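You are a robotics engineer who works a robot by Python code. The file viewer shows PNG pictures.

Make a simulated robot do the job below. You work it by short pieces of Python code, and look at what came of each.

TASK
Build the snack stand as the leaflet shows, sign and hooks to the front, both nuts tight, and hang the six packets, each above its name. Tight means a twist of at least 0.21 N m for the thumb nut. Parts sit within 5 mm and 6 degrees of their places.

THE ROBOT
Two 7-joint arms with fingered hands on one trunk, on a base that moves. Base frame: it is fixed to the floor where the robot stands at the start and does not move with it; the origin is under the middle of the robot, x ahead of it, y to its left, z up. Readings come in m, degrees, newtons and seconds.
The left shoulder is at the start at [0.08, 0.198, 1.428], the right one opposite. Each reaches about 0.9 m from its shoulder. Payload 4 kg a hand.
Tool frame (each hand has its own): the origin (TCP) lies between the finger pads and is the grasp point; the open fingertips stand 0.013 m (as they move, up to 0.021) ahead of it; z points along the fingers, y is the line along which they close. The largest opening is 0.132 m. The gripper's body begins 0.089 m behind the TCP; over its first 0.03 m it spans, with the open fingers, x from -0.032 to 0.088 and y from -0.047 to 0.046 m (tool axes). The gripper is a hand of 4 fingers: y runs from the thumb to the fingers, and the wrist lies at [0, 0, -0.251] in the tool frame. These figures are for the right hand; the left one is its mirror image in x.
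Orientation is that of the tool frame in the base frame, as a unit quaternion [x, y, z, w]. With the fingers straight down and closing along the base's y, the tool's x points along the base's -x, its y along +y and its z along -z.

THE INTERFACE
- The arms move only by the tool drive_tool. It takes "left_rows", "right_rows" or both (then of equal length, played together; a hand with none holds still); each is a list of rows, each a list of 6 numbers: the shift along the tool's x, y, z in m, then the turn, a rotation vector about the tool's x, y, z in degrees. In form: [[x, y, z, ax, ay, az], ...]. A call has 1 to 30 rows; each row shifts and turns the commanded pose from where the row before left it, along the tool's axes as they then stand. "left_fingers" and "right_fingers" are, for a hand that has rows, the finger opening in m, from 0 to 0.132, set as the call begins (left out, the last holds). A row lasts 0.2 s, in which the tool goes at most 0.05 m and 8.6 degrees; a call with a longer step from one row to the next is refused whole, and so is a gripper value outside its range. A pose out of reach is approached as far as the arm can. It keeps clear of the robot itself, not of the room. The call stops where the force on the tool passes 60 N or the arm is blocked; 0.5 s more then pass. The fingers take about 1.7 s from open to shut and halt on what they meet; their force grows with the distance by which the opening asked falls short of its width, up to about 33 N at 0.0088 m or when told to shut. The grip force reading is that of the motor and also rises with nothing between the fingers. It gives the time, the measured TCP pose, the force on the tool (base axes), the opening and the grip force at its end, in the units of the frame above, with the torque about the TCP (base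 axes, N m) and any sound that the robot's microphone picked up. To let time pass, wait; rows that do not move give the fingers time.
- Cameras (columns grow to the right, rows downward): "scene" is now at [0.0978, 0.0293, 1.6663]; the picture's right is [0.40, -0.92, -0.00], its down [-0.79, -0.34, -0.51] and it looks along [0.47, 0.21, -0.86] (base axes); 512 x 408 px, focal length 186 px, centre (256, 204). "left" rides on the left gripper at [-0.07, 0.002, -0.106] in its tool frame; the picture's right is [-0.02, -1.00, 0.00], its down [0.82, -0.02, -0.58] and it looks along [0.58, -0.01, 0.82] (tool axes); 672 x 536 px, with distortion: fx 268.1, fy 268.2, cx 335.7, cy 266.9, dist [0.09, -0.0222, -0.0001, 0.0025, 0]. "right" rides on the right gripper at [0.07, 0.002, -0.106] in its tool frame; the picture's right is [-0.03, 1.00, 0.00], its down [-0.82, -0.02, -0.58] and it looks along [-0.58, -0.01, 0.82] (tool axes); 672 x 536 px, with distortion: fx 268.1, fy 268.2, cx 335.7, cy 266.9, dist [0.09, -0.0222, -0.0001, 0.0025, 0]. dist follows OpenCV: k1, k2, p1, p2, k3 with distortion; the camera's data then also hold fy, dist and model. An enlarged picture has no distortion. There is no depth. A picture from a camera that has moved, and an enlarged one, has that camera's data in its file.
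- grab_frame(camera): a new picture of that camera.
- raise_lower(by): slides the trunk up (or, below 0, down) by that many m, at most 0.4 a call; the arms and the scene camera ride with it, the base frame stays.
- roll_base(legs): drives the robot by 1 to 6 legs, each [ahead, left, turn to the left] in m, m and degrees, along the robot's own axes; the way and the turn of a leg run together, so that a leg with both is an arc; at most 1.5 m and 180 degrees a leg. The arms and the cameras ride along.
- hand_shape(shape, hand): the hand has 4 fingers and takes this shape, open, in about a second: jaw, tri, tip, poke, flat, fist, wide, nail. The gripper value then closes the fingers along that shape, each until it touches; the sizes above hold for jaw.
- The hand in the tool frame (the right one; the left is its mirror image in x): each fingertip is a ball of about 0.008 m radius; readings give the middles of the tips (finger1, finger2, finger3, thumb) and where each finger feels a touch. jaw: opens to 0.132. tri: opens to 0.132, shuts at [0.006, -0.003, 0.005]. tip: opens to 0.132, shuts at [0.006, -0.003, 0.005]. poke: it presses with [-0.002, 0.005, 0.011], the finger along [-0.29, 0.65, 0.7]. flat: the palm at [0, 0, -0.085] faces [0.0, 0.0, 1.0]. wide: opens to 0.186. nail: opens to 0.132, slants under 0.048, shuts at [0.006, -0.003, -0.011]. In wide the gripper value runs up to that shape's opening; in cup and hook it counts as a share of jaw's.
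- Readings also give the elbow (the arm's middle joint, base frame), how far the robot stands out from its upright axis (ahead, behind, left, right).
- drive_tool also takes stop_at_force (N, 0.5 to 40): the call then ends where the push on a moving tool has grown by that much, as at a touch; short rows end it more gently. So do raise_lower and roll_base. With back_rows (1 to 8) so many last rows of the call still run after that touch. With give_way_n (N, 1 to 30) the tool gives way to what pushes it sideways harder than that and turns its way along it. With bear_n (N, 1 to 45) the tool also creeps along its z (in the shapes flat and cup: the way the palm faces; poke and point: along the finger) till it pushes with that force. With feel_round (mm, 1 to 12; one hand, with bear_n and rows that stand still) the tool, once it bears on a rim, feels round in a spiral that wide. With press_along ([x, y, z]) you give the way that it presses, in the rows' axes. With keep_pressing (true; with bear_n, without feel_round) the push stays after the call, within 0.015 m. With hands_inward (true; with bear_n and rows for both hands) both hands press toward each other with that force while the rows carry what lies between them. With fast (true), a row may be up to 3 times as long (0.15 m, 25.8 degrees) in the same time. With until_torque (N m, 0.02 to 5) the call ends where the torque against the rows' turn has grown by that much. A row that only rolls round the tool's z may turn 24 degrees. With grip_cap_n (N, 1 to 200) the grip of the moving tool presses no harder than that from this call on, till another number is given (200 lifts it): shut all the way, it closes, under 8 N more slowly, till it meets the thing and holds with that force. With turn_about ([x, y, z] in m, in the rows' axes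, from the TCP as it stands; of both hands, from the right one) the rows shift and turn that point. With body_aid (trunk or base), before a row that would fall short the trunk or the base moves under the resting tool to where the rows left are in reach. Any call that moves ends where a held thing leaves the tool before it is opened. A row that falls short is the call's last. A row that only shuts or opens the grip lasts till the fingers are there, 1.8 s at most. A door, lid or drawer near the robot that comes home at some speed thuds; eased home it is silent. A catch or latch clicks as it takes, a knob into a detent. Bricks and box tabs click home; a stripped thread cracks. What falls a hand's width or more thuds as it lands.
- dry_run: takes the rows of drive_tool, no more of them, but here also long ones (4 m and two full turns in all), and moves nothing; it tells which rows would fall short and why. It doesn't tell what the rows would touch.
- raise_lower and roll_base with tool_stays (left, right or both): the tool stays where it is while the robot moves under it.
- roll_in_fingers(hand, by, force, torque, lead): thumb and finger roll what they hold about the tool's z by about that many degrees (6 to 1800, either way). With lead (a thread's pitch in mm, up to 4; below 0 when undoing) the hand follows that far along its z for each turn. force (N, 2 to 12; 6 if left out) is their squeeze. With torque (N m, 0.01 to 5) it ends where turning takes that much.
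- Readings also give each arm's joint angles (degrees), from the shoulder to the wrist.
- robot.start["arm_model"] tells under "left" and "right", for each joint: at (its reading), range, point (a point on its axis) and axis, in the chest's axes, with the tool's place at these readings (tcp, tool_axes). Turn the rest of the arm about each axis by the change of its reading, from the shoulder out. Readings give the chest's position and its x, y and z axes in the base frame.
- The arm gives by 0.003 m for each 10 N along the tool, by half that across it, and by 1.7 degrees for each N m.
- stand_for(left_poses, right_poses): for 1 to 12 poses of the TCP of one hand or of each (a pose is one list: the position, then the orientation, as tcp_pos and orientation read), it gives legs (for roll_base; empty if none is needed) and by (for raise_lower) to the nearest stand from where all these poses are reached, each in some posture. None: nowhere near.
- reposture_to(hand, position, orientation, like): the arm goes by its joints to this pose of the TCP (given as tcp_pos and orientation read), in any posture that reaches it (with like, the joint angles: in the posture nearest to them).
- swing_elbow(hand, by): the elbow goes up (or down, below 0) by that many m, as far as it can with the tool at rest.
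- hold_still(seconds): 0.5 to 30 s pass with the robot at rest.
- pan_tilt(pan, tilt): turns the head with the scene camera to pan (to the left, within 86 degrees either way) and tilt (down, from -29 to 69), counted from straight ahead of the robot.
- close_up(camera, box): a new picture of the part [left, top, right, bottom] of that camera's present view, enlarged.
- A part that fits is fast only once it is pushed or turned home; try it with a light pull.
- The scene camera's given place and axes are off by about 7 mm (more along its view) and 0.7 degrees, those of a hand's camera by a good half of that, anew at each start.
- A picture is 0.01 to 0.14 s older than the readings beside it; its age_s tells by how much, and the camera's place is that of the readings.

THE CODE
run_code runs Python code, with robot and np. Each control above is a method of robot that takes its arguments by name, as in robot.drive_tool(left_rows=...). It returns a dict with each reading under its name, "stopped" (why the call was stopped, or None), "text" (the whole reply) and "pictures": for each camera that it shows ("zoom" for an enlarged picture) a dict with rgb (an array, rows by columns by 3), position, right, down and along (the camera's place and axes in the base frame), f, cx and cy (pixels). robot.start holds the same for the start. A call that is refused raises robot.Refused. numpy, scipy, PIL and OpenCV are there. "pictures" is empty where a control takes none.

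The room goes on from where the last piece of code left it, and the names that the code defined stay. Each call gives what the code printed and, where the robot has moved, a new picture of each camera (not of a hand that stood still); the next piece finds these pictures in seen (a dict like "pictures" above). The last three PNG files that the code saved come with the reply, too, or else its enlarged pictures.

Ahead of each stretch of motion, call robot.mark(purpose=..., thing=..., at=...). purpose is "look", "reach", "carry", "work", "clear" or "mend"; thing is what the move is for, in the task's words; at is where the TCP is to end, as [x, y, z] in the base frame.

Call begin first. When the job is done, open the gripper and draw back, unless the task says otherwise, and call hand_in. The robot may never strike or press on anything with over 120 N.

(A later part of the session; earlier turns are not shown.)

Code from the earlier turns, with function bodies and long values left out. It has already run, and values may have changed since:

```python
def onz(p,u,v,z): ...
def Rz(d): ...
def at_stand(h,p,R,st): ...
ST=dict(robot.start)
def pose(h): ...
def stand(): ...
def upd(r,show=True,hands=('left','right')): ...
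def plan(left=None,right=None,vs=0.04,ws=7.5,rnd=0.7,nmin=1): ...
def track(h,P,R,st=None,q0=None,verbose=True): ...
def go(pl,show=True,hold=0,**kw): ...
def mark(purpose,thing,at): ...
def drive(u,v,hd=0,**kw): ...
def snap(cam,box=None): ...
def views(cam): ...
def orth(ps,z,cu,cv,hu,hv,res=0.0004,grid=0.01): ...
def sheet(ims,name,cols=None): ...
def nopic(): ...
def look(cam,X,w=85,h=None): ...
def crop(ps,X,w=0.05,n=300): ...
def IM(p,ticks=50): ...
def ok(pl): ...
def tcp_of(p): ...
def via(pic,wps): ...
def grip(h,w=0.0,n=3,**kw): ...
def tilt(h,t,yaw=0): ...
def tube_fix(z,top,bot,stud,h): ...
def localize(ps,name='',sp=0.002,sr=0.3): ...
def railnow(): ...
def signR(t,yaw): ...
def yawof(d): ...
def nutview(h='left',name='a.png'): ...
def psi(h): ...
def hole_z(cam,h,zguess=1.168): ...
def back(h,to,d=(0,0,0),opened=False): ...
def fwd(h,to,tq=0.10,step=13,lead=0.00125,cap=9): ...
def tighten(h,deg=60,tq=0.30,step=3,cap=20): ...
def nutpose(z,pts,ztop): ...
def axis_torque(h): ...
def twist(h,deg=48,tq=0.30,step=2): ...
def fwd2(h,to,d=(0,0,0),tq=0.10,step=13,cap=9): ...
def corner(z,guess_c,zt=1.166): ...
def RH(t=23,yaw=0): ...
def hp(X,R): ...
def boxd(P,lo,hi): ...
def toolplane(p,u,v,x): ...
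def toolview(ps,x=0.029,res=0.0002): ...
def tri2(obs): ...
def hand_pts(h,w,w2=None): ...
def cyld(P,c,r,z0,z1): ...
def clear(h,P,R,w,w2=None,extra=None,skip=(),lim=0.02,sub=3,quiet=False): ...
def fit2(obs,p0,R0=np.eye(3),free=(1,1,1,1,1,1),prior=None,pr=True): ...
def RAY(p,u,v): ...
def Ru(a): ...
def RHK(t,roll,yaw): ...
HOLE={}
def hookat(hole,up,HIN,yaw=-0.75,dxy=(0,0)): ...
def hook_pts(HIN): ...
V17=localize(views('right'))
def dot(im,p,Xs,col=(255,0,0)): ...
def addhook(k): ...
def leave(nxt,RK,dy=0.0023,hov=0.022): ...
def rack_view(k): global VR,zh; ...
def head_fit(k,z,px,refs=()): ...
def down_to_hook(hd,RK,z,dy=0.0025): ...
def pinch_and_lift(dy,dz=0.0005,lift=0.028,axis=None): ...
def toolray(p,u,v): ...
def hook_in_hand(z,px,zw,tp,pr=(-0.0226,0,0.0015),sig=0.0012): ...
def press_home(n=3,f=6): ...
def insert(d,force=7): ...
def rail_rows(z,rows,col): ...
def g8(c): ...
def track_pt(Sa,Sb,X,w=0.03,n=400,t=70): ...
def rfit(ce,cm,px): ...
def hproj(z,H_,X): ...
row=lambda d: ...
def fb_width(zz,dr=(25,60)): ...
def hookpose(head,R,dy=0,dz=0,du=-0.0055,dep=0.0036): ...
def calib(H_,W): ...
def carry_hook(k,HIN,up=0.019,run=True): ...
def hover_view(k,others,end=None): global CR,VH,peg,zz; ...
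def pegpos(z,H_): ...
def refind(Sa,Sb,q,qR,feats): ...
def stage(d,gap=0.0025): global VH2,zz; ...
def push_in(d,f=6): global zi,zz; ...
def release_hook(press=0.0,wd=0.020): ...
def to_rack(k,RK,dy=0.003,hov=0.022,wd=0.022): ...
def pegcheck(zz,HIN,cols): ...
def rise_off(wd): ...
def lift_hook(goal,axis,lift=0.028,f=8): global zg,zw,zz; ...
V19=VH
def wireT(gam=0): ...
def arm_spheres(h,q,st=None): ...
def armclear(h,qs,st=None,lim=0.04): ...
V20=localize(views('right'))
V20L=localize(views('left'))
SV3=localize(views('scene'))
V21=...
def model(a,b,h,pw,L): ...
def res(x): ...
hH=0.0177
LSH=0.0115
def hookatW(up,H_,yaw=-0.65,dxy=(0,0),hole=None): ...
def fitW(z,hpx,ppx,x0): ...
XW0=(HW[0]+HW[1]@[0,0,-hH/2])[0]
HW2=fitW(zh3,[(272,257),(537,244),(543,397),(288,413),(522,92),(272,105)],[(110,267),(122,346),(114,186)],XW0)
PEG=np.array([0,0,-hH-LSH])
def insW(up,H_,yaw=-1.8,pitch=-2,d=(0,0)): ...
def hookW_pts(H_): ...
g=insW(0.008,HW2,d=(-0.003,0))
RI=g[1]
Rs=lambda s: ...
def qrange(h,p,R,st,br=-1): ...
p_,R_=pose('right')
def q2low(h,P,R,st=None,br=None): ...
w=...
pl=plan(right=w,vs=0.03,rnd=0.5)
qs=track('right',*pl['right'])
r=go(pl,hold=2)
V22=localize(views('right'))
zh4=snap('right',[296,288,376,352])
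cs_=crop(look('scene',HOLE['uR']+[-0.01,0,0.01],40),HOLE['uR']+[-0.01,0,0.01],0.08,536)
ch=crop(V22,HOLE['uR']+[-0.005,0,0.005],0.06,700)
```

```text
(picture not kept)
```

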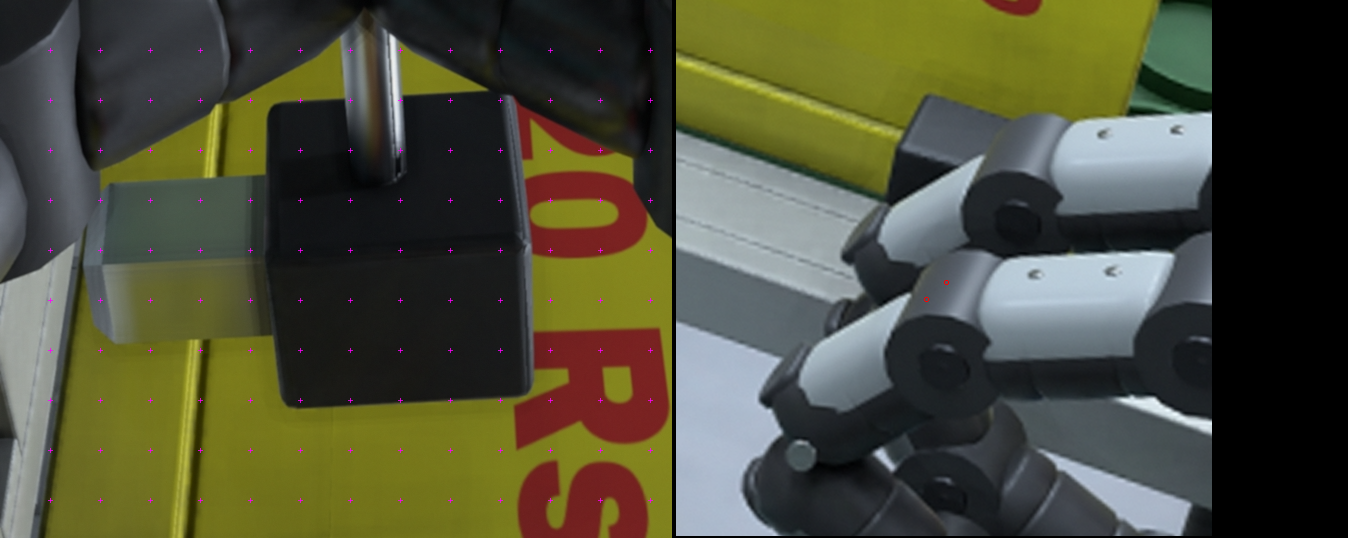

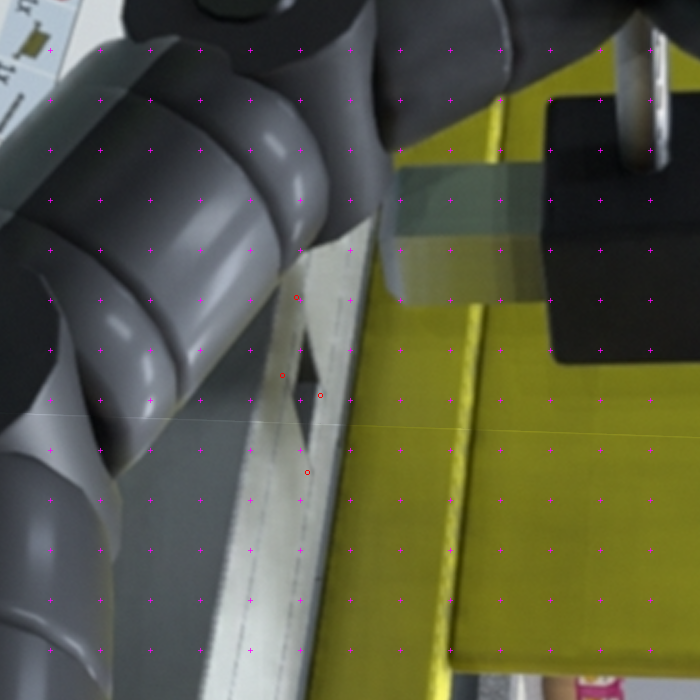

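```python
HW3=fitW(zh4,[(267,255),(531,243),(537,395),(283,410),(517,91),(266,103)],[(104,265),(116,344),(108,184)],XW0)
qh=onz(ch,306,388,1.1254); print('hole by bearing',qh,HOLE['uR'])
HOLE['uR']=np.array([-0.0023,-0.1086,1.1253])
g=insW(0.004,HW3,d=(-0.001,0))
w=via(V22[0],[(g[0]+[-0.004,0,0.003],g[1]),g]); pl=plan(right=w,vs=0.006,rnd=0.5); clear('right',*pl['right'],0.0,extra=hookW_pts(HW3),lim=0.02)
r=go(pl,hold=2,stop_at_force=3); V23=localize(views('right')); nopic()
ch=crop(V23,HOLE['uR']+[0,0,0.005],0.04,700); cl=crop(V23,HOLE['lR']+[0,0,0.008],0.07,700)
sheet([dot(IM(ch),ch,[HOLE['uR']+Rz(-0.65)@np.array([a,b,0]) for a in(-0.0044,0.0044) for b in(-0.0044,0.0044)]),dot(IM(cl),cl,[HOLE['lR']+Rz(-0.7)@np.array(x) for x in [(a,b,0) for a in(-0.014,0.014) for b in(-0.03,0.03)]+[(a,b,hH) for a in(-0.0075,0.0075) for b in(-0.0075,0.0075)]])],'a.png')
pt,Rt=tcp_of(V23[0]); print('hole-peg',np.round(1000*(HOLE['uR']-pt-Rt@(HW3[0]+HW3[1]@PEG)),2))
```

```text
in hand [-0.0451  0.0108  0.0049] [ 0.94 -0.33 -1.89] 1.1
hole by bearing [-0.0027 -0.1088  1.1254] [-0.0026 -0.1085  1.125 ]
  clearance: urail 2mm@5.0 [-46 -16   4]; sign 8mm@5.0 [-45   2   5]; ringR 10mm@5.0 [-18 -38 -58]; postR 10mm@5.0 [-18 -38 -58]; nutR 14mm@5.0 [-18  38 -58]
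t 649.0 stopped: None stand [-0.601 -0.191 -0.113  1.257]
  right [-0.047  -0.1119  1.1489] x [-0.999  0.029  0.035] z [ 0.028  0.999 -0.026] F [0.5 0.8 0.5] M [-0.01 -0.01  0.  ] w 0.0002 gf 19.8 q [  -3    1   71   42  120 -104  -32] elb [-0.352 -0.38   1.07 ]
  extra {'left_mean force': [0.27, -0.16, -0.15], 'right_mean force': [-0.2, -0.16, -0.36], 'right_touch': [[0.02, 0.0019, 0.0046], [-0.0186, 0.0016, 0.0057], [-0.018, -0.0026, 0.0045], [0.0166, -0.0018, 0.0039]], "right joints allow a turn about the tool's z of": [210.0, -150.0], 'hardest press of base, trunk or arm so far': '86 N', 'stops so far': 1}
localize right 48 of 69 [ 0.13  0.98 -0.1  -0.2   0.08 -0.06]
hole-peg [-0.26  0.35 -3.98]
at 649 s; hardest press of base, trunk or arm so far: 86 N; pictures: scene, right, z.png, a.png
```

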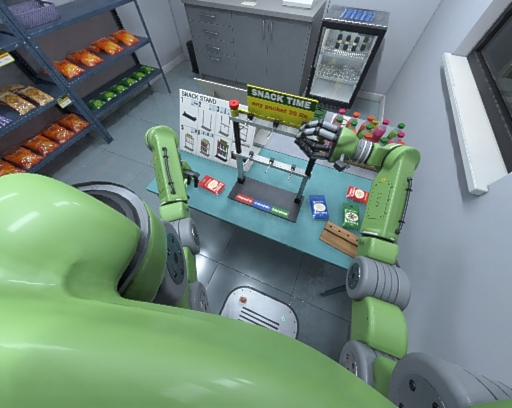

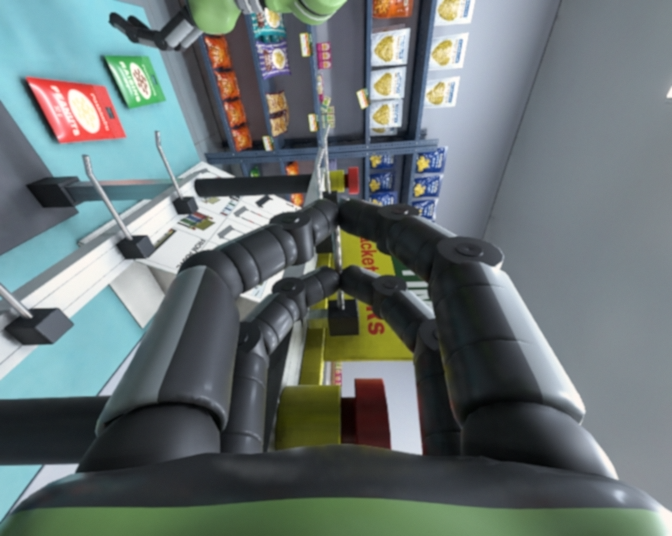

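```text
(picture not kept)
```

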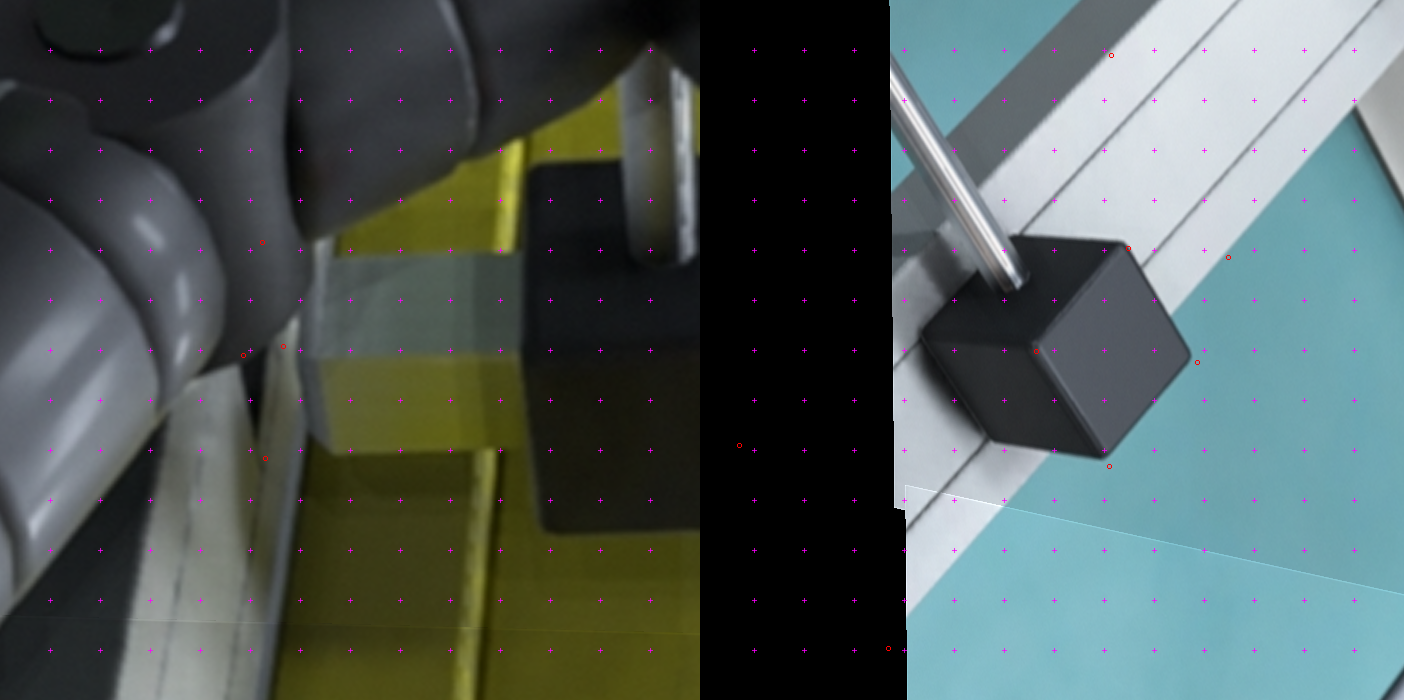

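```python
p_,R_=pose('right'); row=lambda x:[float(y) for y in R_.T@np.array(x)]+[0,0,0]
r=upd(robot.drive_tool(right_rows=[row([-0.0003,0,-0.001])]+[row([0,0,-0.002])]*9,stop_at_force=4),hands=('right',)); print('sank',round(p_[2]-pose('right')[0][2],4),'expected 0.0158')
zh5=snap('right',[286,278,386,358]); sheet([IM(zh5)],'a.png')
```

```text
t 651.8 stopped: stopped in row 10 (right hand): the force on the tool changed by as much as was asked; the commanded pose now lies on the row's line, as far along as the tool got stand [-0.601 -0.191 -0.113  1.257]
  right [-0.0489 -0.11    1.1319] x [-0.999  0.032  0.028] z [ 0.031  0.999 -0.021] F [-0.1 -1.   0.2] M [-0.02 -0.01 -0.02] w 0.0003 gf 20.0 q [  -3    0   69   42  120 -104  -34] elb [-0.356 -0.381  1.063]
  extra {'right_touch': [[0.0203, 0.002, 0.0052], [-0.0193, 0.0033, 0.0048], [-0.0178, -0.0008, 0.0035], [0.0166, -0.0023, 0.0034]], "right joints allow a turn about the tool's z of": [220.0, -150.0], 'hardest press of base, trunk or arm so far': '86 N', 'stops so far': 1, 'stopped in row 10 (right hand)': "the force on the tool changed by as much as was asked; the commanded pose now lies on the row's line, as far along as the tool got"}
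sank 0.017 expected 0.0158
at 652 s; hardest press of base, trunk or arm so far: 86 N; pictures: scene, right, a.png
```

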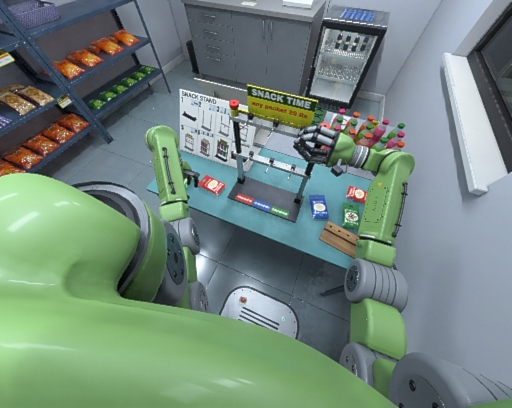

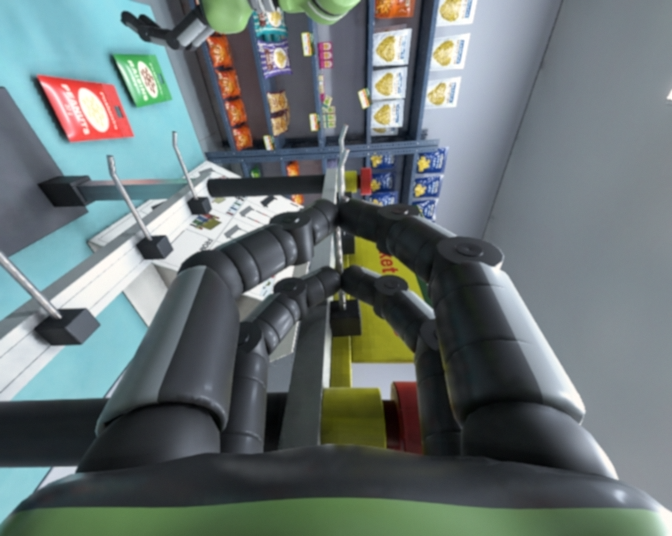

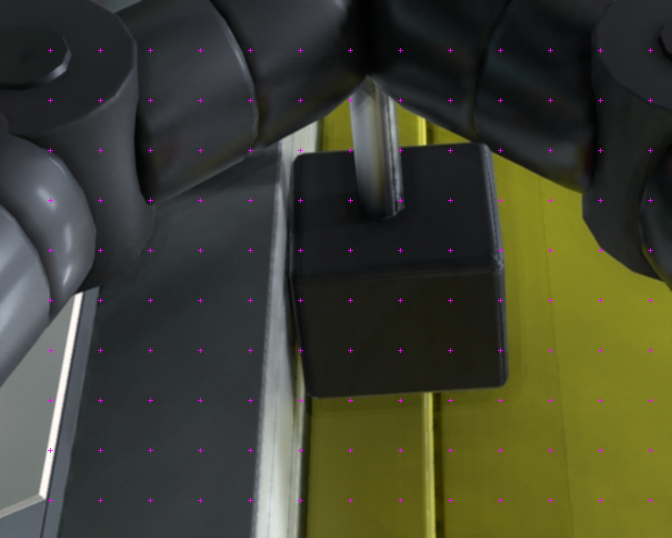

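```python
addhook('uR'); mark('clear','hook',pose('right')[0]+[-0.02,-0.06,0])
r=grip('right',0.030,2,grip_cap_n=200)
zh5=snap('right',[256,175,436,359]); sheet([IM(zh5)],'a.png')
V24=localize(views('right')); SV4=localize(views('scene')); V24L=localize(views('left')); nopic()
sheet([orth(SV3,0.757,0.05,-0.40,0.17,0.2,0.0005),orth(V20,0.757,0.05,-0.40,0.17,0.2,0.0005)],'b.png')
```

```text
t 653.3 stopped: None stand [-0.601 -0.191 -0.113  1.257]
  right [-0.0476 -0.1111  1.1325] x [-0.999  0.028  0.03 ] z [ 0.027  0.999 -0.023] F [ 0.9 -0.3  0. ] M [-0.03  0.01 -0.01] w 0.0304 gf 0.1 q [  -3    0   69   42  120 -104  -34] elb [-0.356 -0.381  1.063]
  extra {'left_mean force': [-0.17, 0.08, 0.32], 'right_mean force': [-0.05, -0.46, 0.21], "right joints allow a turn about the tool's z of": [220.0, -150.0], 'hardest press of base, trunk or arm so far': '86 N', 'stops so far': 1}
localize right 39 of 54 [ 0.19  0.12 -0.43 -0.06  0.03  0.04]
localize scene 558 of 897 [-0.15  0.06 -0.15 -0.01  0.    0.02]
localize left 2 of 3 [-5.86  0.36 -3.64  0.06 -0.7  -0.16]
at 653 s; hardest press of base, trunk or arm so far: 86 N; pictures: scene, right, a.png, z.png, b.png
```

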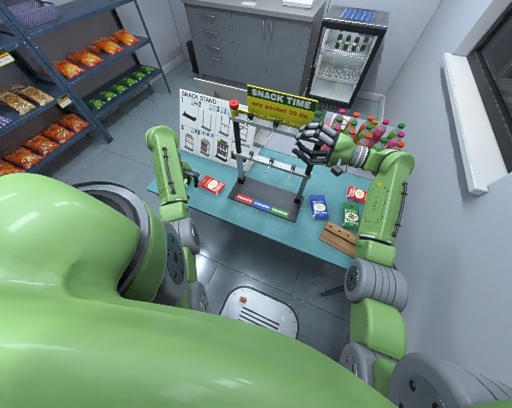

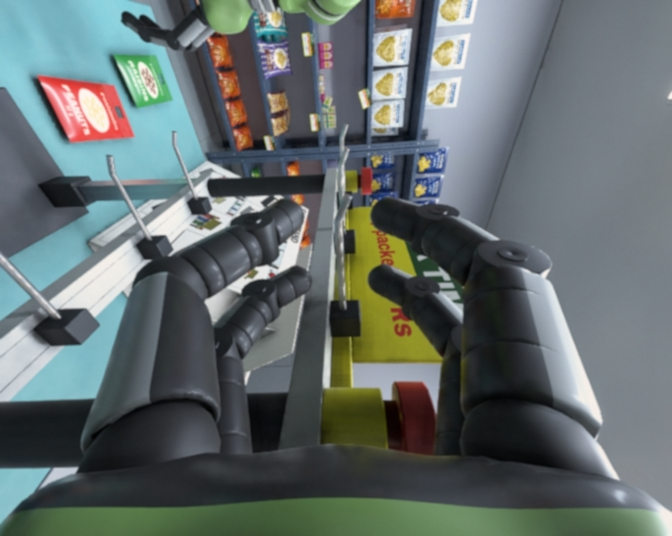

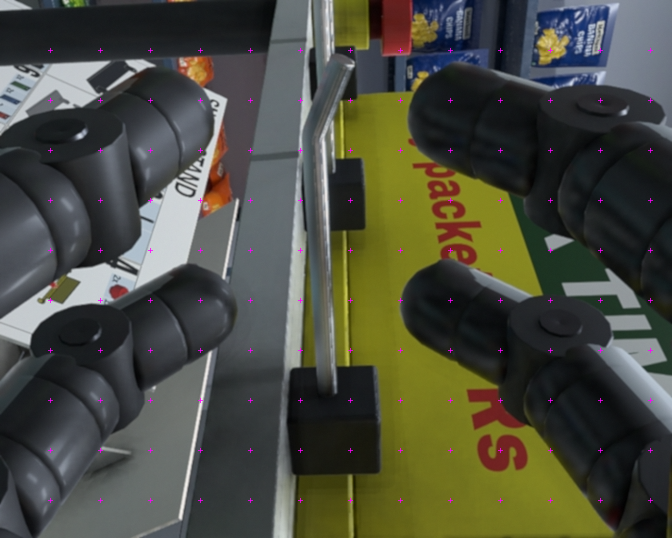

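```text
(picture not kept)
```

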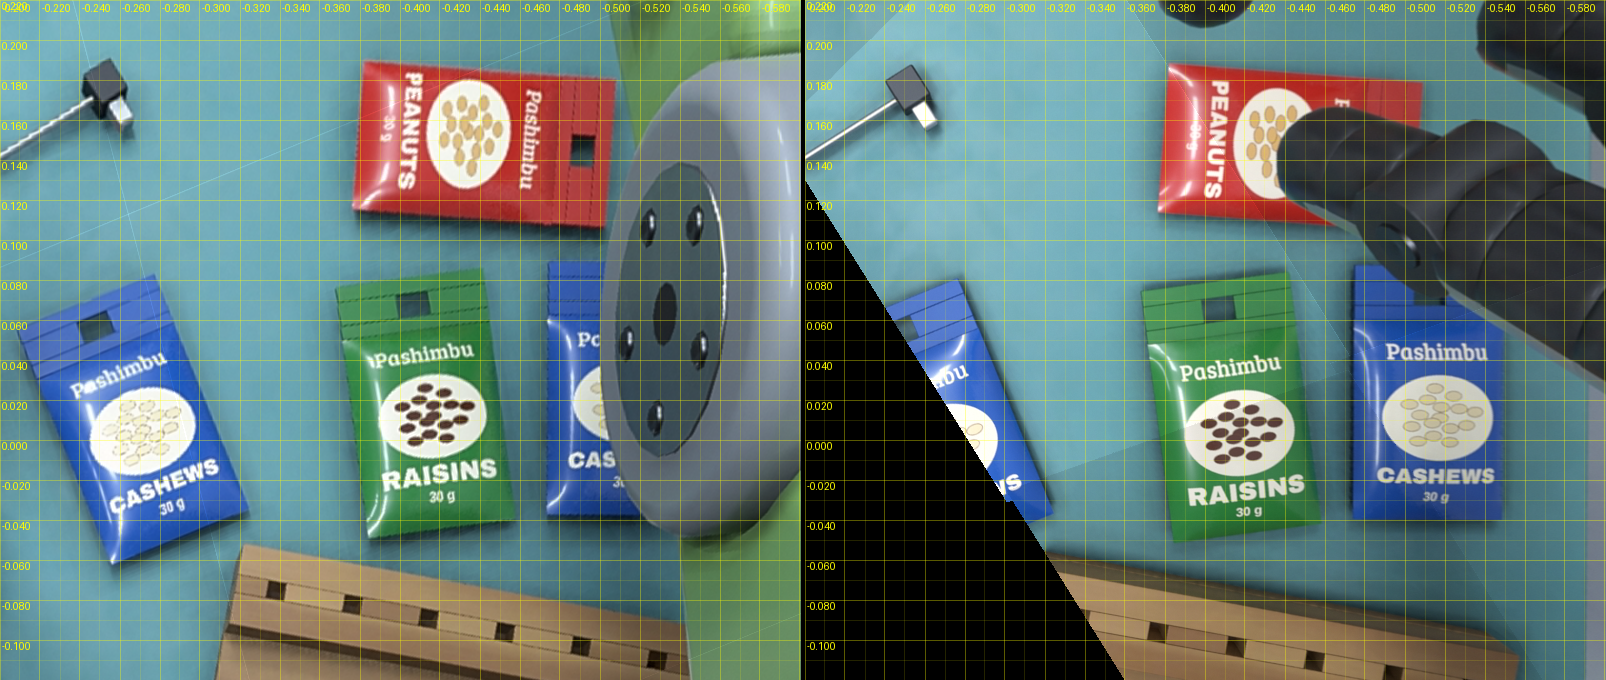

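```python
Xg=[0.02,-0.41,0.76]
ca=crop(SV3,Xg,0.16,640); cb=crop(V20,Xg,0.16,640); cc=crop(V21,Xg,0.16,640); cd=crop(V21,[0.005,-0.268,0.76],0.16,640)
sheet([IM(ca),IM(cb),IM(cd)],'a.png',3)
sheet([IM(crop(V19,[0.12,0.245,0.83],0.26,900),0).rotate(180),IM(crop(V24,[-0.075,0.265,0.76],0.2,900),0)],'b.png')
sheet([orth(V20L,0.759,-0.085,0.34,0.08,0.16,0.0004),orth(SV3,0.759,-0.085,0.34,0.08,0.16,0.0004)],'c.png',1)
```

```text
at 653 s; hardest press of base, trunk or arm so far: 86 N; pictures: a.png, b.png, c.png
```

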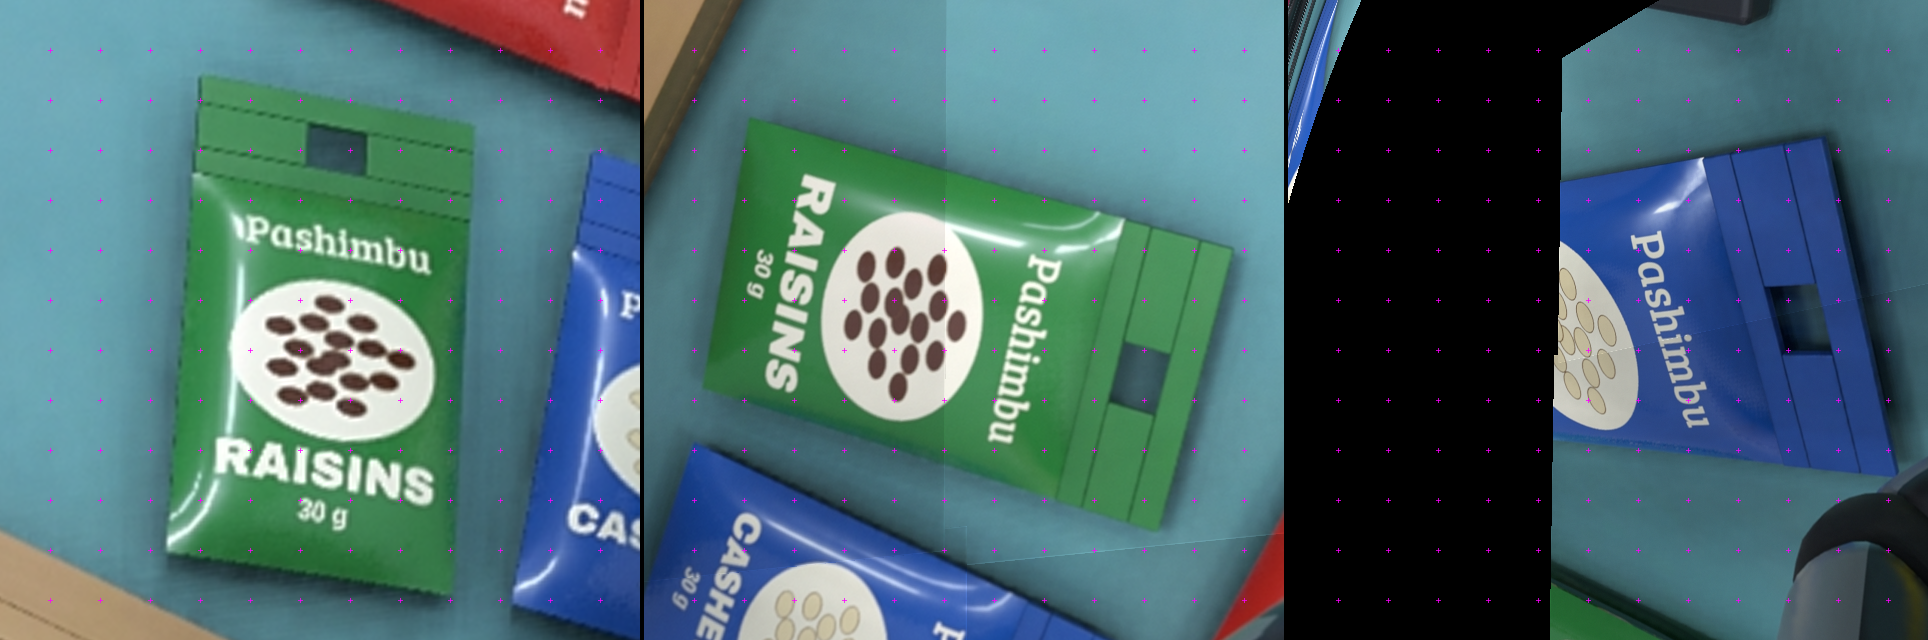

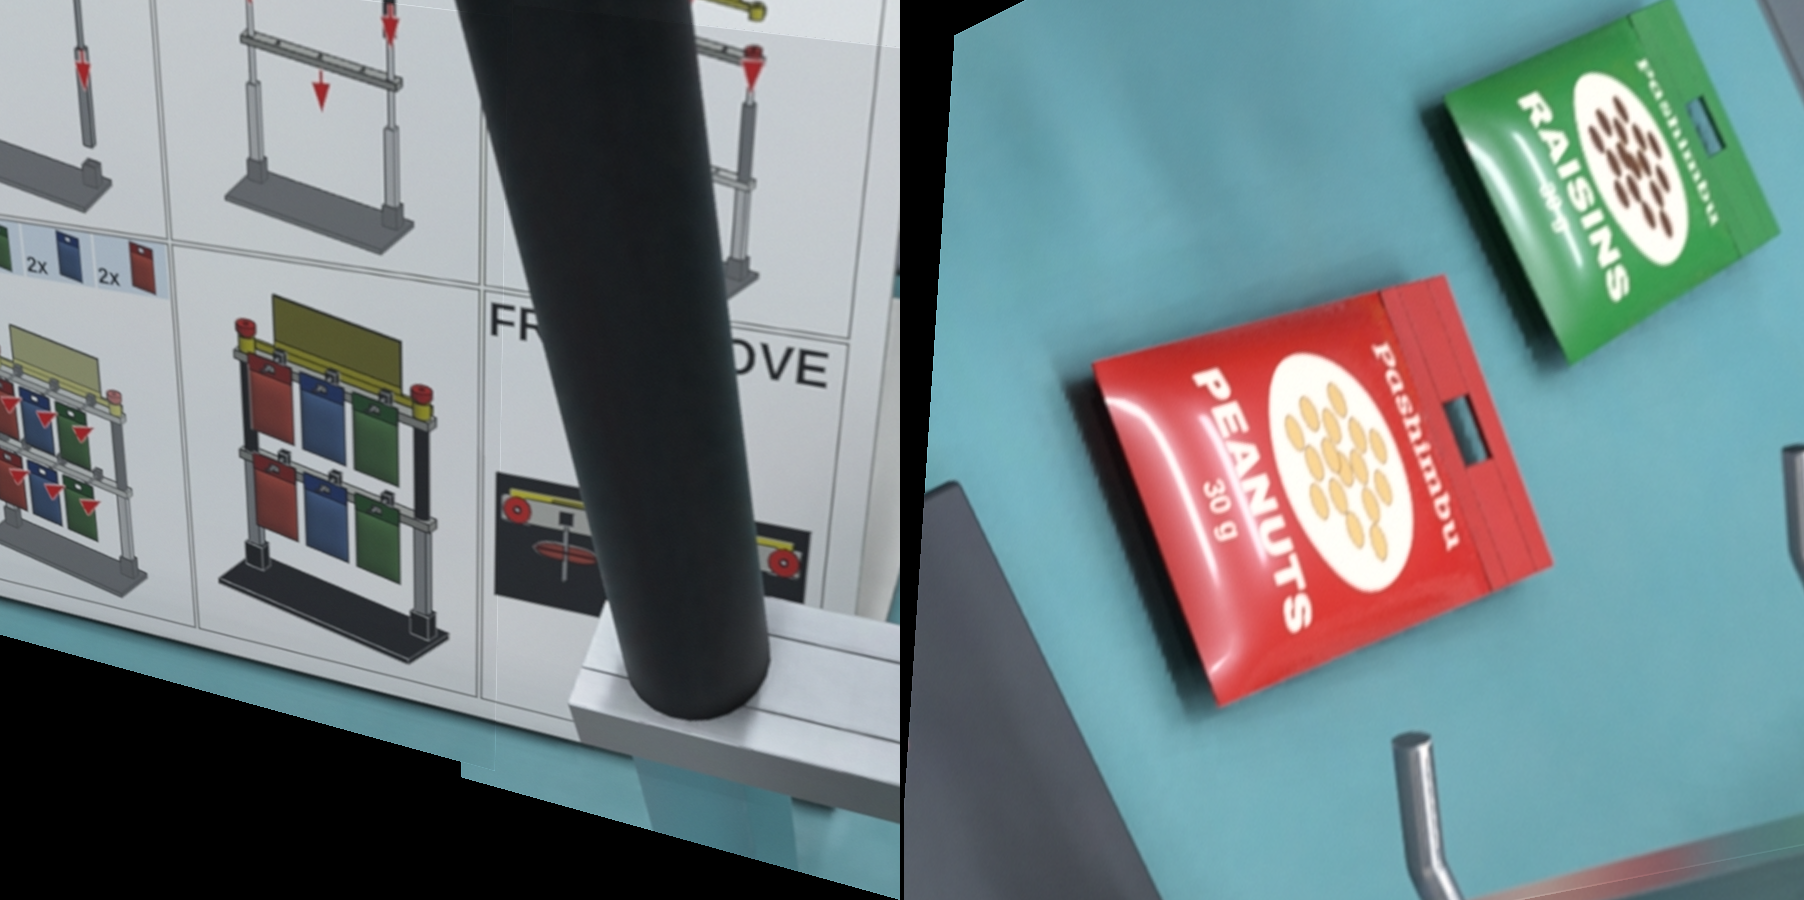

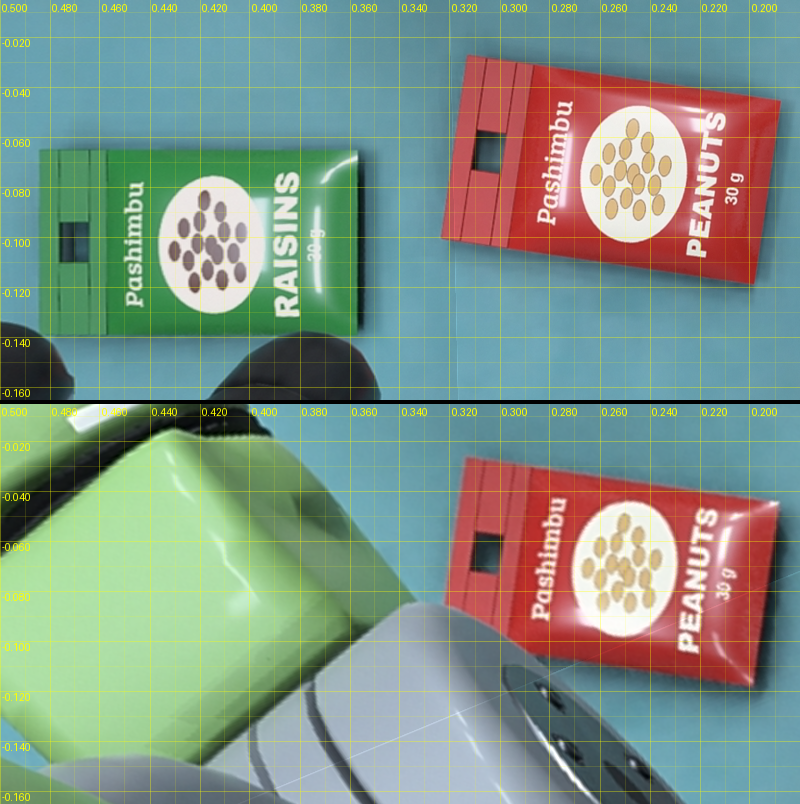

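```python
o2=644
for nm,ob in {'TL':[(ca,199,75),(cb,1233-o2,248)],'TR':[(ca,474,126),(cb,1159-o2,531)],'BL':[(ca,166,551),(cb,750-o2,119)],'BR':[(ca,453,593),(cb,703-o2,388)],
   'hole TL':[(ca,308,123),(cb,1170-o2,353)],'hole BR':[(ca,367,176),(cb,1110-o2,402)],'print':[(ca,321,391),(cb,877-o2,333)],'body top L':[(ca,193,171),(cb,1124-o2,219)]}.items():
    X_,e_=tri2(ob); print(nm,np.round(X_,4),e_)
cl=crop(V17,[0.095,0.175,0.79],0.13,900); sheet([IM(cl,0).rotate(180)],'a.png')
```

```text
TL [ 0.0747 -0.3668  0.76  ] [0.15 0.15]
TR [ 0.0847 -0.4404  0.7595] [0.07 0.07]
BL [-0.0498 -0.3836  0.7598] [0.21 0.21]
BR [-0.04   -0.4566  0.7604] [0.08 0.08]
hole TL [ 0.0705 -0.3965  0.761 ] [0.13 0.13]
hole BR [ 0.0615 -0.4144  0.7605] [0.26 0.26]
print [ 0.0009 -0.4166  0.7647] [4.01 4.01]
body top L [ 0.0483 -0.3702  0.761 ] [0.13 0.13]
at 653 s; hardest press of base, trunk or arm so far: 86 N; pictures: a.png
```

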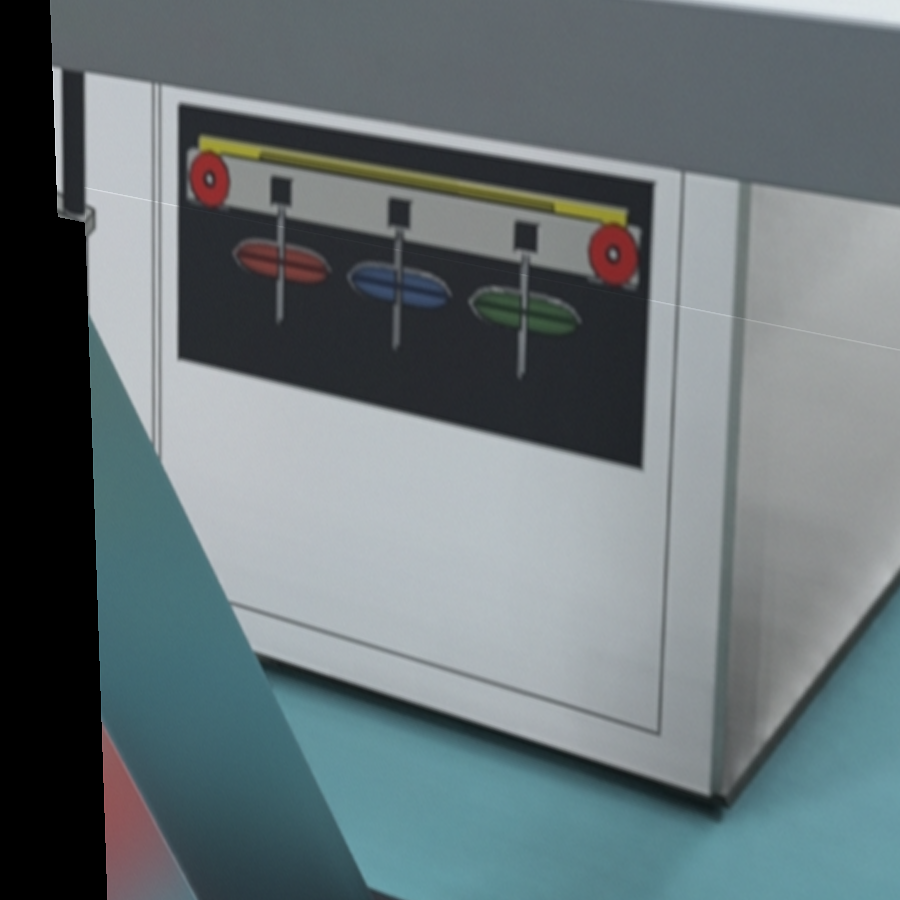

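```python
def pk_frame(TL,TR,BL,BR):
    TL,TR,BL,BR=[np.array(x,float) for x in(TL,TR,BL,BR)]; up=(TL+TR-BL-BR)/2; up/=np.linalg.norm(up); c=(TL+TR+BL+BR)/4
    return np.r_[c+up*(0.063-0.0138),0.7605],np.degrees(np.arctan2(up[1],up[0]))   # hole centre, heading of the header
PK={'G2':pk_frame((0.0747,-0.3668),(0.0847,-0.4404),(-0.0498,-0.3836),(-0.04,-0.4566)),
    'B1':pk_frame((0.056,-0.2095),(0.0815,-0.278),(-0.063,-0.2545),(-0.0375,-0.323)),
    'B2':pk_frame((0.087,-0.474),(0.087,-0.548),(-0.040,-0.474),(-0.040,-0.548)),
    'R2':pk_frame((0.179,-0.508),(0.1055,-0.502),(0.188,-0.381),(0.1145,-0.376)),
    'R1':pk_frame((-0.100,0.323),(-0.027,0.313),(-0.119,0.198),(-0.045,0.1875)),
    'G1':pk_frame((-0.139,0.484),(-0.065,0.484),(-0.139,0.357),(-0.065,0.357))}
SG={'right':1,'left':-1}
def holeT(h): return np.array([SG[h]*0.070,0,0.0045])
def pickpose(h,k,dz=0):
    X_,a=PK[k]; R=tilt(h,0,a); return (X_+[0,0,dz]-R@holeT(h),R)
def hangpose(h,hk,du,dz=0,t=72,HT_=None):
    R=tilt(h,t,-0.65); return (HOLE[hk]+Rz(-0.65)@np.array([du,0,0.0075+dz])-R@(holeT(h) if HT_ is None else HT_),R)
def quality(h,p,R,st,br=-1):
    s=[x for x in at_stand(h,p,R,st) if x[1]==br]
    if not s: return None
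    Q=np.array([x[2] for x in s]); m=max(x[3] for x in s); out=Q[0,0]*SG[h]   # outward yaw
    lean=0.167*np.sin(np.radians(max(0,-Q[:,1].min())))*np.sin(np.radians(max(out,0)))
    return m,out,lean,np.abs(Q[:,5]).min(),Q[:,1].min()
def good(q): return q is not None and q[0]>=12 and q[1]>=-48 and q[2]<0.02 and q[3]>25
import itertools
TAB={}
for u,v,hd_,z in itertools.product((-0.76,-0.72,-0.68,-0.64,-0.60,-0.56,-0.52),(-0.25,-0.19,-0.13,-0.07,0.0,0.07,0.14),(0,),(1.257,1.18,1.10)):
    st=[u,v,hd_,z]; o=[]
    for k in PK:
        h='left' if k in('R1','G1') else 'right'
        if good(quality(h,*pickpose(h,k),st)) and good(quality(h,*pickpose(h,k,0.08),st)): o.append(k)
    for h in('right','left'):
        for hk in HOLE:
            if (h=='left' and hk[1]=='M'): continue
            if good(quality(h,*hangpose(h,hk,-0.11),st)) and good(quality(h,*hangpose(h,hk,-0.04),st)): o.append(h[0]+':'+hk)
    TAB[tuple(st)]=o
for st,o in TAB.items():
    if len(o)>=6: print(st,' '.join(o))
```

```text
(-0.76, -0.13, 0, 1.18) r:uM r:uR r:lM r:lR l:uL l:lL
(-0.76, -0.13, 0, 1.1) R1 r:uM r:uR r:lM r:lR l:uL l:lL
(-0.76, -0.07, 0, 1.18) r:uL r:uM r:uR r:lM r:lR l:uL
(-0.76, -0.07, 0, 1.1) R1 r:uL r:uM r:uR r:lL r:lM r:lR l:uL l:uR
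(-0.76, 0.0, 0, 1.18) R1 r:uL r:uM r:uR r:lL r:lM r:lR l:uR
(-0.76, 0.0, 0, 1.1) R1 G1 r:uL r:uM r:uR r:lL r:lM r:lR l:uL l:uR
(-0.76, 0.07, 0, 1.18) R1 G1 r:uL r:uM r:uR r:lL r:lM r:lR l:uR
(-0.76, 0.07, 0, 1.1) R1 G1 r:uL r:uM r:uR r:lL r:lM r:lR l:uL l:uR l:lR
(-0.76, 0.14, 0, 1.18) R1 G1 r:uL r:uM r:uR r:lL r:lM r:lR l:uR
(-0.76, 0.14, 0, 1.1) R1 G1 r:uL r:uM r:uR r:lL r:lM r:lR l:uL l:uR
(-0.72, -0.19, 0, 1.1) G2 B1 r:uR r:lR l:uL l:lL
(-0.72, -0.13, 0, 1.1) B1 R1 r:uR r:lR l:uL l:lL
(-0.72, -0.07, 0, 1.1) B1 R1 G1 r:uM r:uR r:lM r:lR l:uL
(-0.72, 0.0, 0, 1.18) R1 G1 r:uL r:uM r:uR r:lL r:lM r:lR
(-0.72, 0.0, 0, 1.1) B1 R1 G1 r:uL r:uM r:uR r:lL r:lM r:lR l:uR
(-0.72, 0.07, 0, 1.257) R1 G1 r:uL r:uM r:uR r:lL r:lM l:uR
(-0.72, 0.07, 0, 1.18) R1 G1 r:uL r:uM r:uR r:lL r:lM r:lR l:uR
(-0.72, 0.07, 0, 1.1) R1 G1 r:uL r:uM r:uR r:lL r:lM r:lR l:uR l:lR
(-0.72, 0.14, 0, 1.18) R1 G1 r:uL r:uM r:lL r:lM
(-0.72, 0.14, 0, 1.1) R1 G1 r:uL r:uM r:uR r:lL r:lM l:uR
(-0.68, -0.19, 0, 1.1) G2 B1 B2 R1 l:uL l:lL
(-0.68, -0.13, 0, 1.18) G2 B1 R1 r:uR r:lR l:uL l:lL
(-0.68, -0.13, 0, 1.1) G2 B1 B2 R1 G1 r:uR r:lR l:uL l:lL
(-0.68, -0.07, 0, 1.1) G2 B1 R1 G1 r:uR r:lR
(-0.68, 0.0, 0, 1.257) B1 R1 r:uM r:uR r:lM r:lR
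(-0.68, 0.0, 0, 1.18) B1 R1 G1 r:uM r:uR r:lM r:lR
(-0.68, 0.0, 0, 1.1) G2 B1 G1 r:uM r:uR r:lM r:lR
(-0.68, 0.07, 0, 1.257) R1 G1 r:uL r:uM r:uR r:lM
(-0.68, 0.07, 0, 1.18) B1 R1 G1 r:uL r:uM r:uR r:lL r:lM r:lR l:uR
(-0.68, 0.07, 0, 1.1) B1 r:uL r:uM r:uR r:lL r:lM r:lR l:uR
(-0.68, 0.14, 0, 1.18) R1 G1 r:uL r:uM r:lL r:lM
(-0.68, 0.14, 0, 1.1) B1 R1 r:uL r:uM r:uR r:lL r:lM l:uR
(-0.64, -0.25, 0, 1.1) G2 B1 B2 R1 l:uL l:lL
(-0.64, -0.19, 0, 1.18) G2 B1 B2 R1 l:uL l:lL
(-0.64, -0.19, 0, 1.1) G2 B1 B2 R1 l:uL l:lL
(-0.64, -0.13, 0, 1.18) G2 B1 B2 R1 l:uL l:lL
(-0.64, -0.13, 0, 1.1) G2 B1 B2 G1 l:uL l:lL
(-0.64, -0.07, 0, 1.18) G2 B1 B2 R1 G1 r:uR r:lR
(-0.64, -0.07, 0, 1.1) G2 B1 B2 G1 r:uR r:lR
(-0.64, 0.0, 0, 1.257) G2 B1 R1 G1 r:uM r:uR r:lR
(-0.64, 0.0, 0, 1.18) G2 B1 R1 G1 r:uM r:uR r:lM r:lR
(-0.64, 0.0, 0, 1.1) G2 B1 r:uM r:uR r:lM r:lR
(-0.64, 0.07, 0, 1.257) B1 R1 G1 r:uL r:uM r:uR r:lM
(-0.64, 0.07, 0, 1.18) B1 R1 G1 r:uL r:uM r:uR r:lL r:lM r:lR
(-0.64, 0.07, 0, 1.1) G2 B1 r:uL r:uM r:uR r:lL r:lM r:lR l:uR
(-0.64, 0.14, 0, 1.257) B1 R1 G1 r:uL r:uM r:lL
(-0.64, 0.14, 0, 1.18) B1 R1 G1 r:uL r:uM r:lL r:lM
(-0.64, 0.14, 0, 1.1) B1 r:uL r:uM r:lL r:lM l:uR
(-0.6, -0.19, 0, 1.18) G2 B1 B2 R1 l:uL l:lL
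(-0.6, -0.13, 0, 1.18) G2 B1 B2 R1 l:uL l:lL
(-0.6, 0.0, 0, 1.257) G2 B1 R1 G1 r:uR r:lR
(-0.6, 0.0, 0, 1.18) G2 B1 B2 G1 r:uR r:lR
(-0.6, 0.07, 0, 1.257) G2 B1 R1 G1 r:uM r:uR
(-0.6, 0.07, 0, 1.18) G2 B1 r:uM r:uR r:lM r:lR
(-0.6, 0.14, 0, 1.18) B1 R1 r:uL r:uM r:lL r:lM
(-0.6, 0.14, 0, 1.1) G2 B1 r:uL r:uM r:lL l:uR
at 653 s; hardest press of base, trunk or arm so far: 86 N; pictures: none, as the robot has not moved
```

```python
print(pose('right'));print(pose('left'));print(stand())
```

```text
(array([-0.0476, -0.1111,  1.1325]), array([[-0.9992,  0.0308,  0.0272],
       [ 0.0279,  0.0223,  0.9994],
       [ 0.0302,  0.9993, -0.0232]]))
(array([-0.1976,  0.2713,  0.8723]), array([[-0.0022,  1.    ,  0.0015],
       [ 1.    ,  0.0022,  0.0013],
       [ 0.0013,  0.0015, -1.    ]]))
[-0.6006 -0.1908 -0.1126  1.2567]
at 653 s; hardest press of base, trunk or arm so far: 86 N; pictures: none, as the robot has not moved
```

```python
from PIL import Image
for cam in ['scene','right','left']:
    r=robot.grab_frame(camera=cam)
    p=r['pictures'][cam]
    im=Image.fromarray(p['rgb'])
    if cam=='scene': im=im.resize((1024,816),Image.LANCZOS)
    im.save('cur_%s.png'%cam)
```

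```text
at 653 s; hardest press of base, trunk or arm so far: 86 N; pictures: cur_scene.png, cur_right.png, cur_left.png
```

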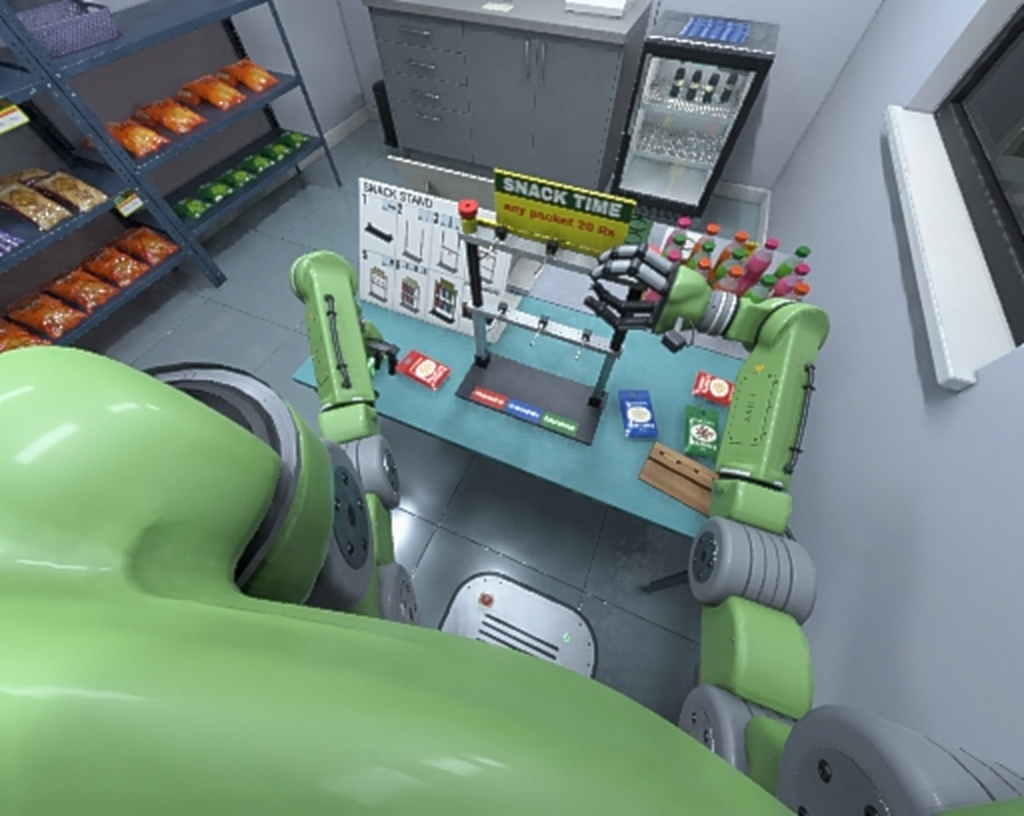

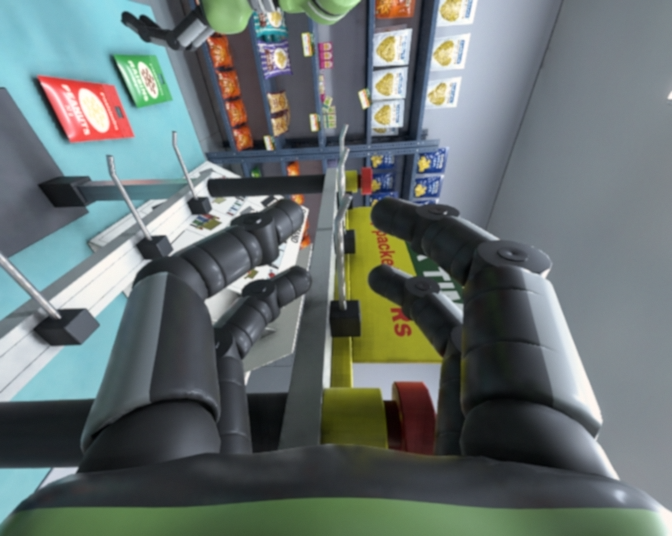

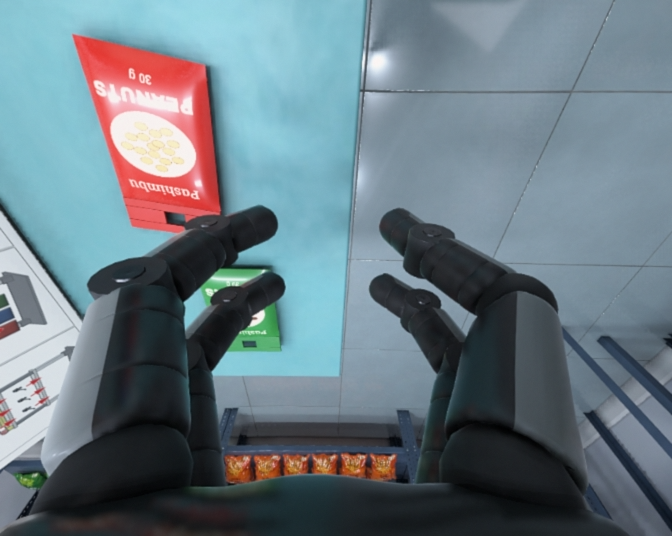

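```python
import time
def hangp(h,hk,du,dz=0,t=72,yaw=0,HT_=None):
    R=tilt(h,t,-0.65+yaw); return (HOLE[hk]+Rz(-0.65)@np.array([du,0,0.0075+dz])-R@(holeT(h) if HT_ is None else HT_),R)
def canpick(h,k,st): return all(good(quality(h,*pickpose(h,k,dz),st)) for dz in(0.0,0.07))
def canhang(h,hk,st,yaw=0,t=72): return all(good(quality(h,*hangp(h,hk,du,0,t,yaw),st)) for du in(-0.04,-0.115))
t0=time.time(); RES={}
for u in(-0.68,-0.64,-0.60,-0.56,-0.52):
  for v in(-0.32,-0.25,-0.19,-0.12,-0.05):
    for z in(1.05,1.12,1.2):
        st=(u,v,0,z); o=[k for k in('R2','B2') if canpick('right',k,st)]
        if 'R2' in o: print(st,o,[k for k in('R1','G1') if canpick('left',k,st)],np.round(quality('right',*pickpose('right','R2',0),st),2))
print(time.time()-t0)
```

```text
(-0.56, -0.32, 0, 1.05) ['R2'] [] [ 21.05  -8.76   0.   113.39  71.  ]
(-0.56, -0.32, 0, 1.12) ['R2'] [] [ 14.23  -8.76   0.   102.18  74.46]
(-0.56, -0.25, 0, 1.05) ['R2'] [] [ 28.47  -2.46   0.   119.32  65.3 ]
(-0.56, -0.25, 0, 1.12) ['R2'] [] [ 19.61  -2.46   0.   107.69  65.11]
(-0.56, -0.19, 0, 1.05) ['R2'] [] [ 28.74   2.99   0.   119.32  65.5 ]
(-0.56, -0.19, 0, 1.12) ['R2', 'B2'] [] [ 17.21   2.99   0.   107.69  65.39]
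(-0.56, -0.12, 0, 1.05) ['R2'] [] [ 22.06   9.28   0.   113.38  72.08]
(-0.56, -0.12, 0, 1.12) ['R2', 'B2'] [] [ 16.58   9.28   0.   107.68  76.92]
(-0.52, -0.32, 0, 1.05) ['R2'] [] [ 24.29  -9.34   0.   125.57  48.18]
(-0.52, -0.32, 0, 1.12) ['R2'] [] [ 31.74  -9.34   0.   113.39  45.17]
(-0.52, -0.32, 0, 1.2) ['R2', 'B2'] [] [ 30.96  -9.34   0.   102.18  47.44]
(-0.52, -0.25, 0, 1.05) ['R2'] [] [ 21.93  -2.63   0.   125.57  45.19]
(-0.52, -0.25, 0, 1.12) ['R2'] [] [ 31.74  -2.63   0.   119.32  41.79]
(-0.52, -0.25, 0, 1.2) ['R2', 'B2'] [] [ 27.02  -2.63   0.   102.18  43.32]
(-0.52, -0.19, 0, 1.05) ['R2'] [] [ 22.02   3.2    0.   125.57  45.32]
(-0.52, -0.19, 0, 1.12) ['R2'] [] [ 31.74   3.2    0.   119.32  41.94]
(-0.52, -0.19, 0, 1.2) ['R2', 'B2'] [] [ 27.16   3.2    0.   102.17  43.48]
(-0.52, -0.12, 0, 1.05) ['R2'] [] [ 24.4    9.9    0.   125.56  48.6 ]
(-0.52, -0.12, 0, 1.12) ['R2'] [] [ 31.75   9.9    0.   113.38  45.63]
(-0.52, -0.12, 0, 1.2) ['R2', 'B2'] [] [ 23.45   9.9    0.   102.17  48.08]
(-0.52, -0.05, 0, 1.05) ['R2'] [] [ 24.4   16.34   0.   125.56  56.05]
(-0.52, -0.05, 0, 1.12) ['R2', 'B2'] [] [ 23.92  16.34   0.   113.37  53.8 ]
1.5116844177246094
at 653 s; hardest press of base, trunk or arm so far: 86 N; pictures: none, as the robot has not moved
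```

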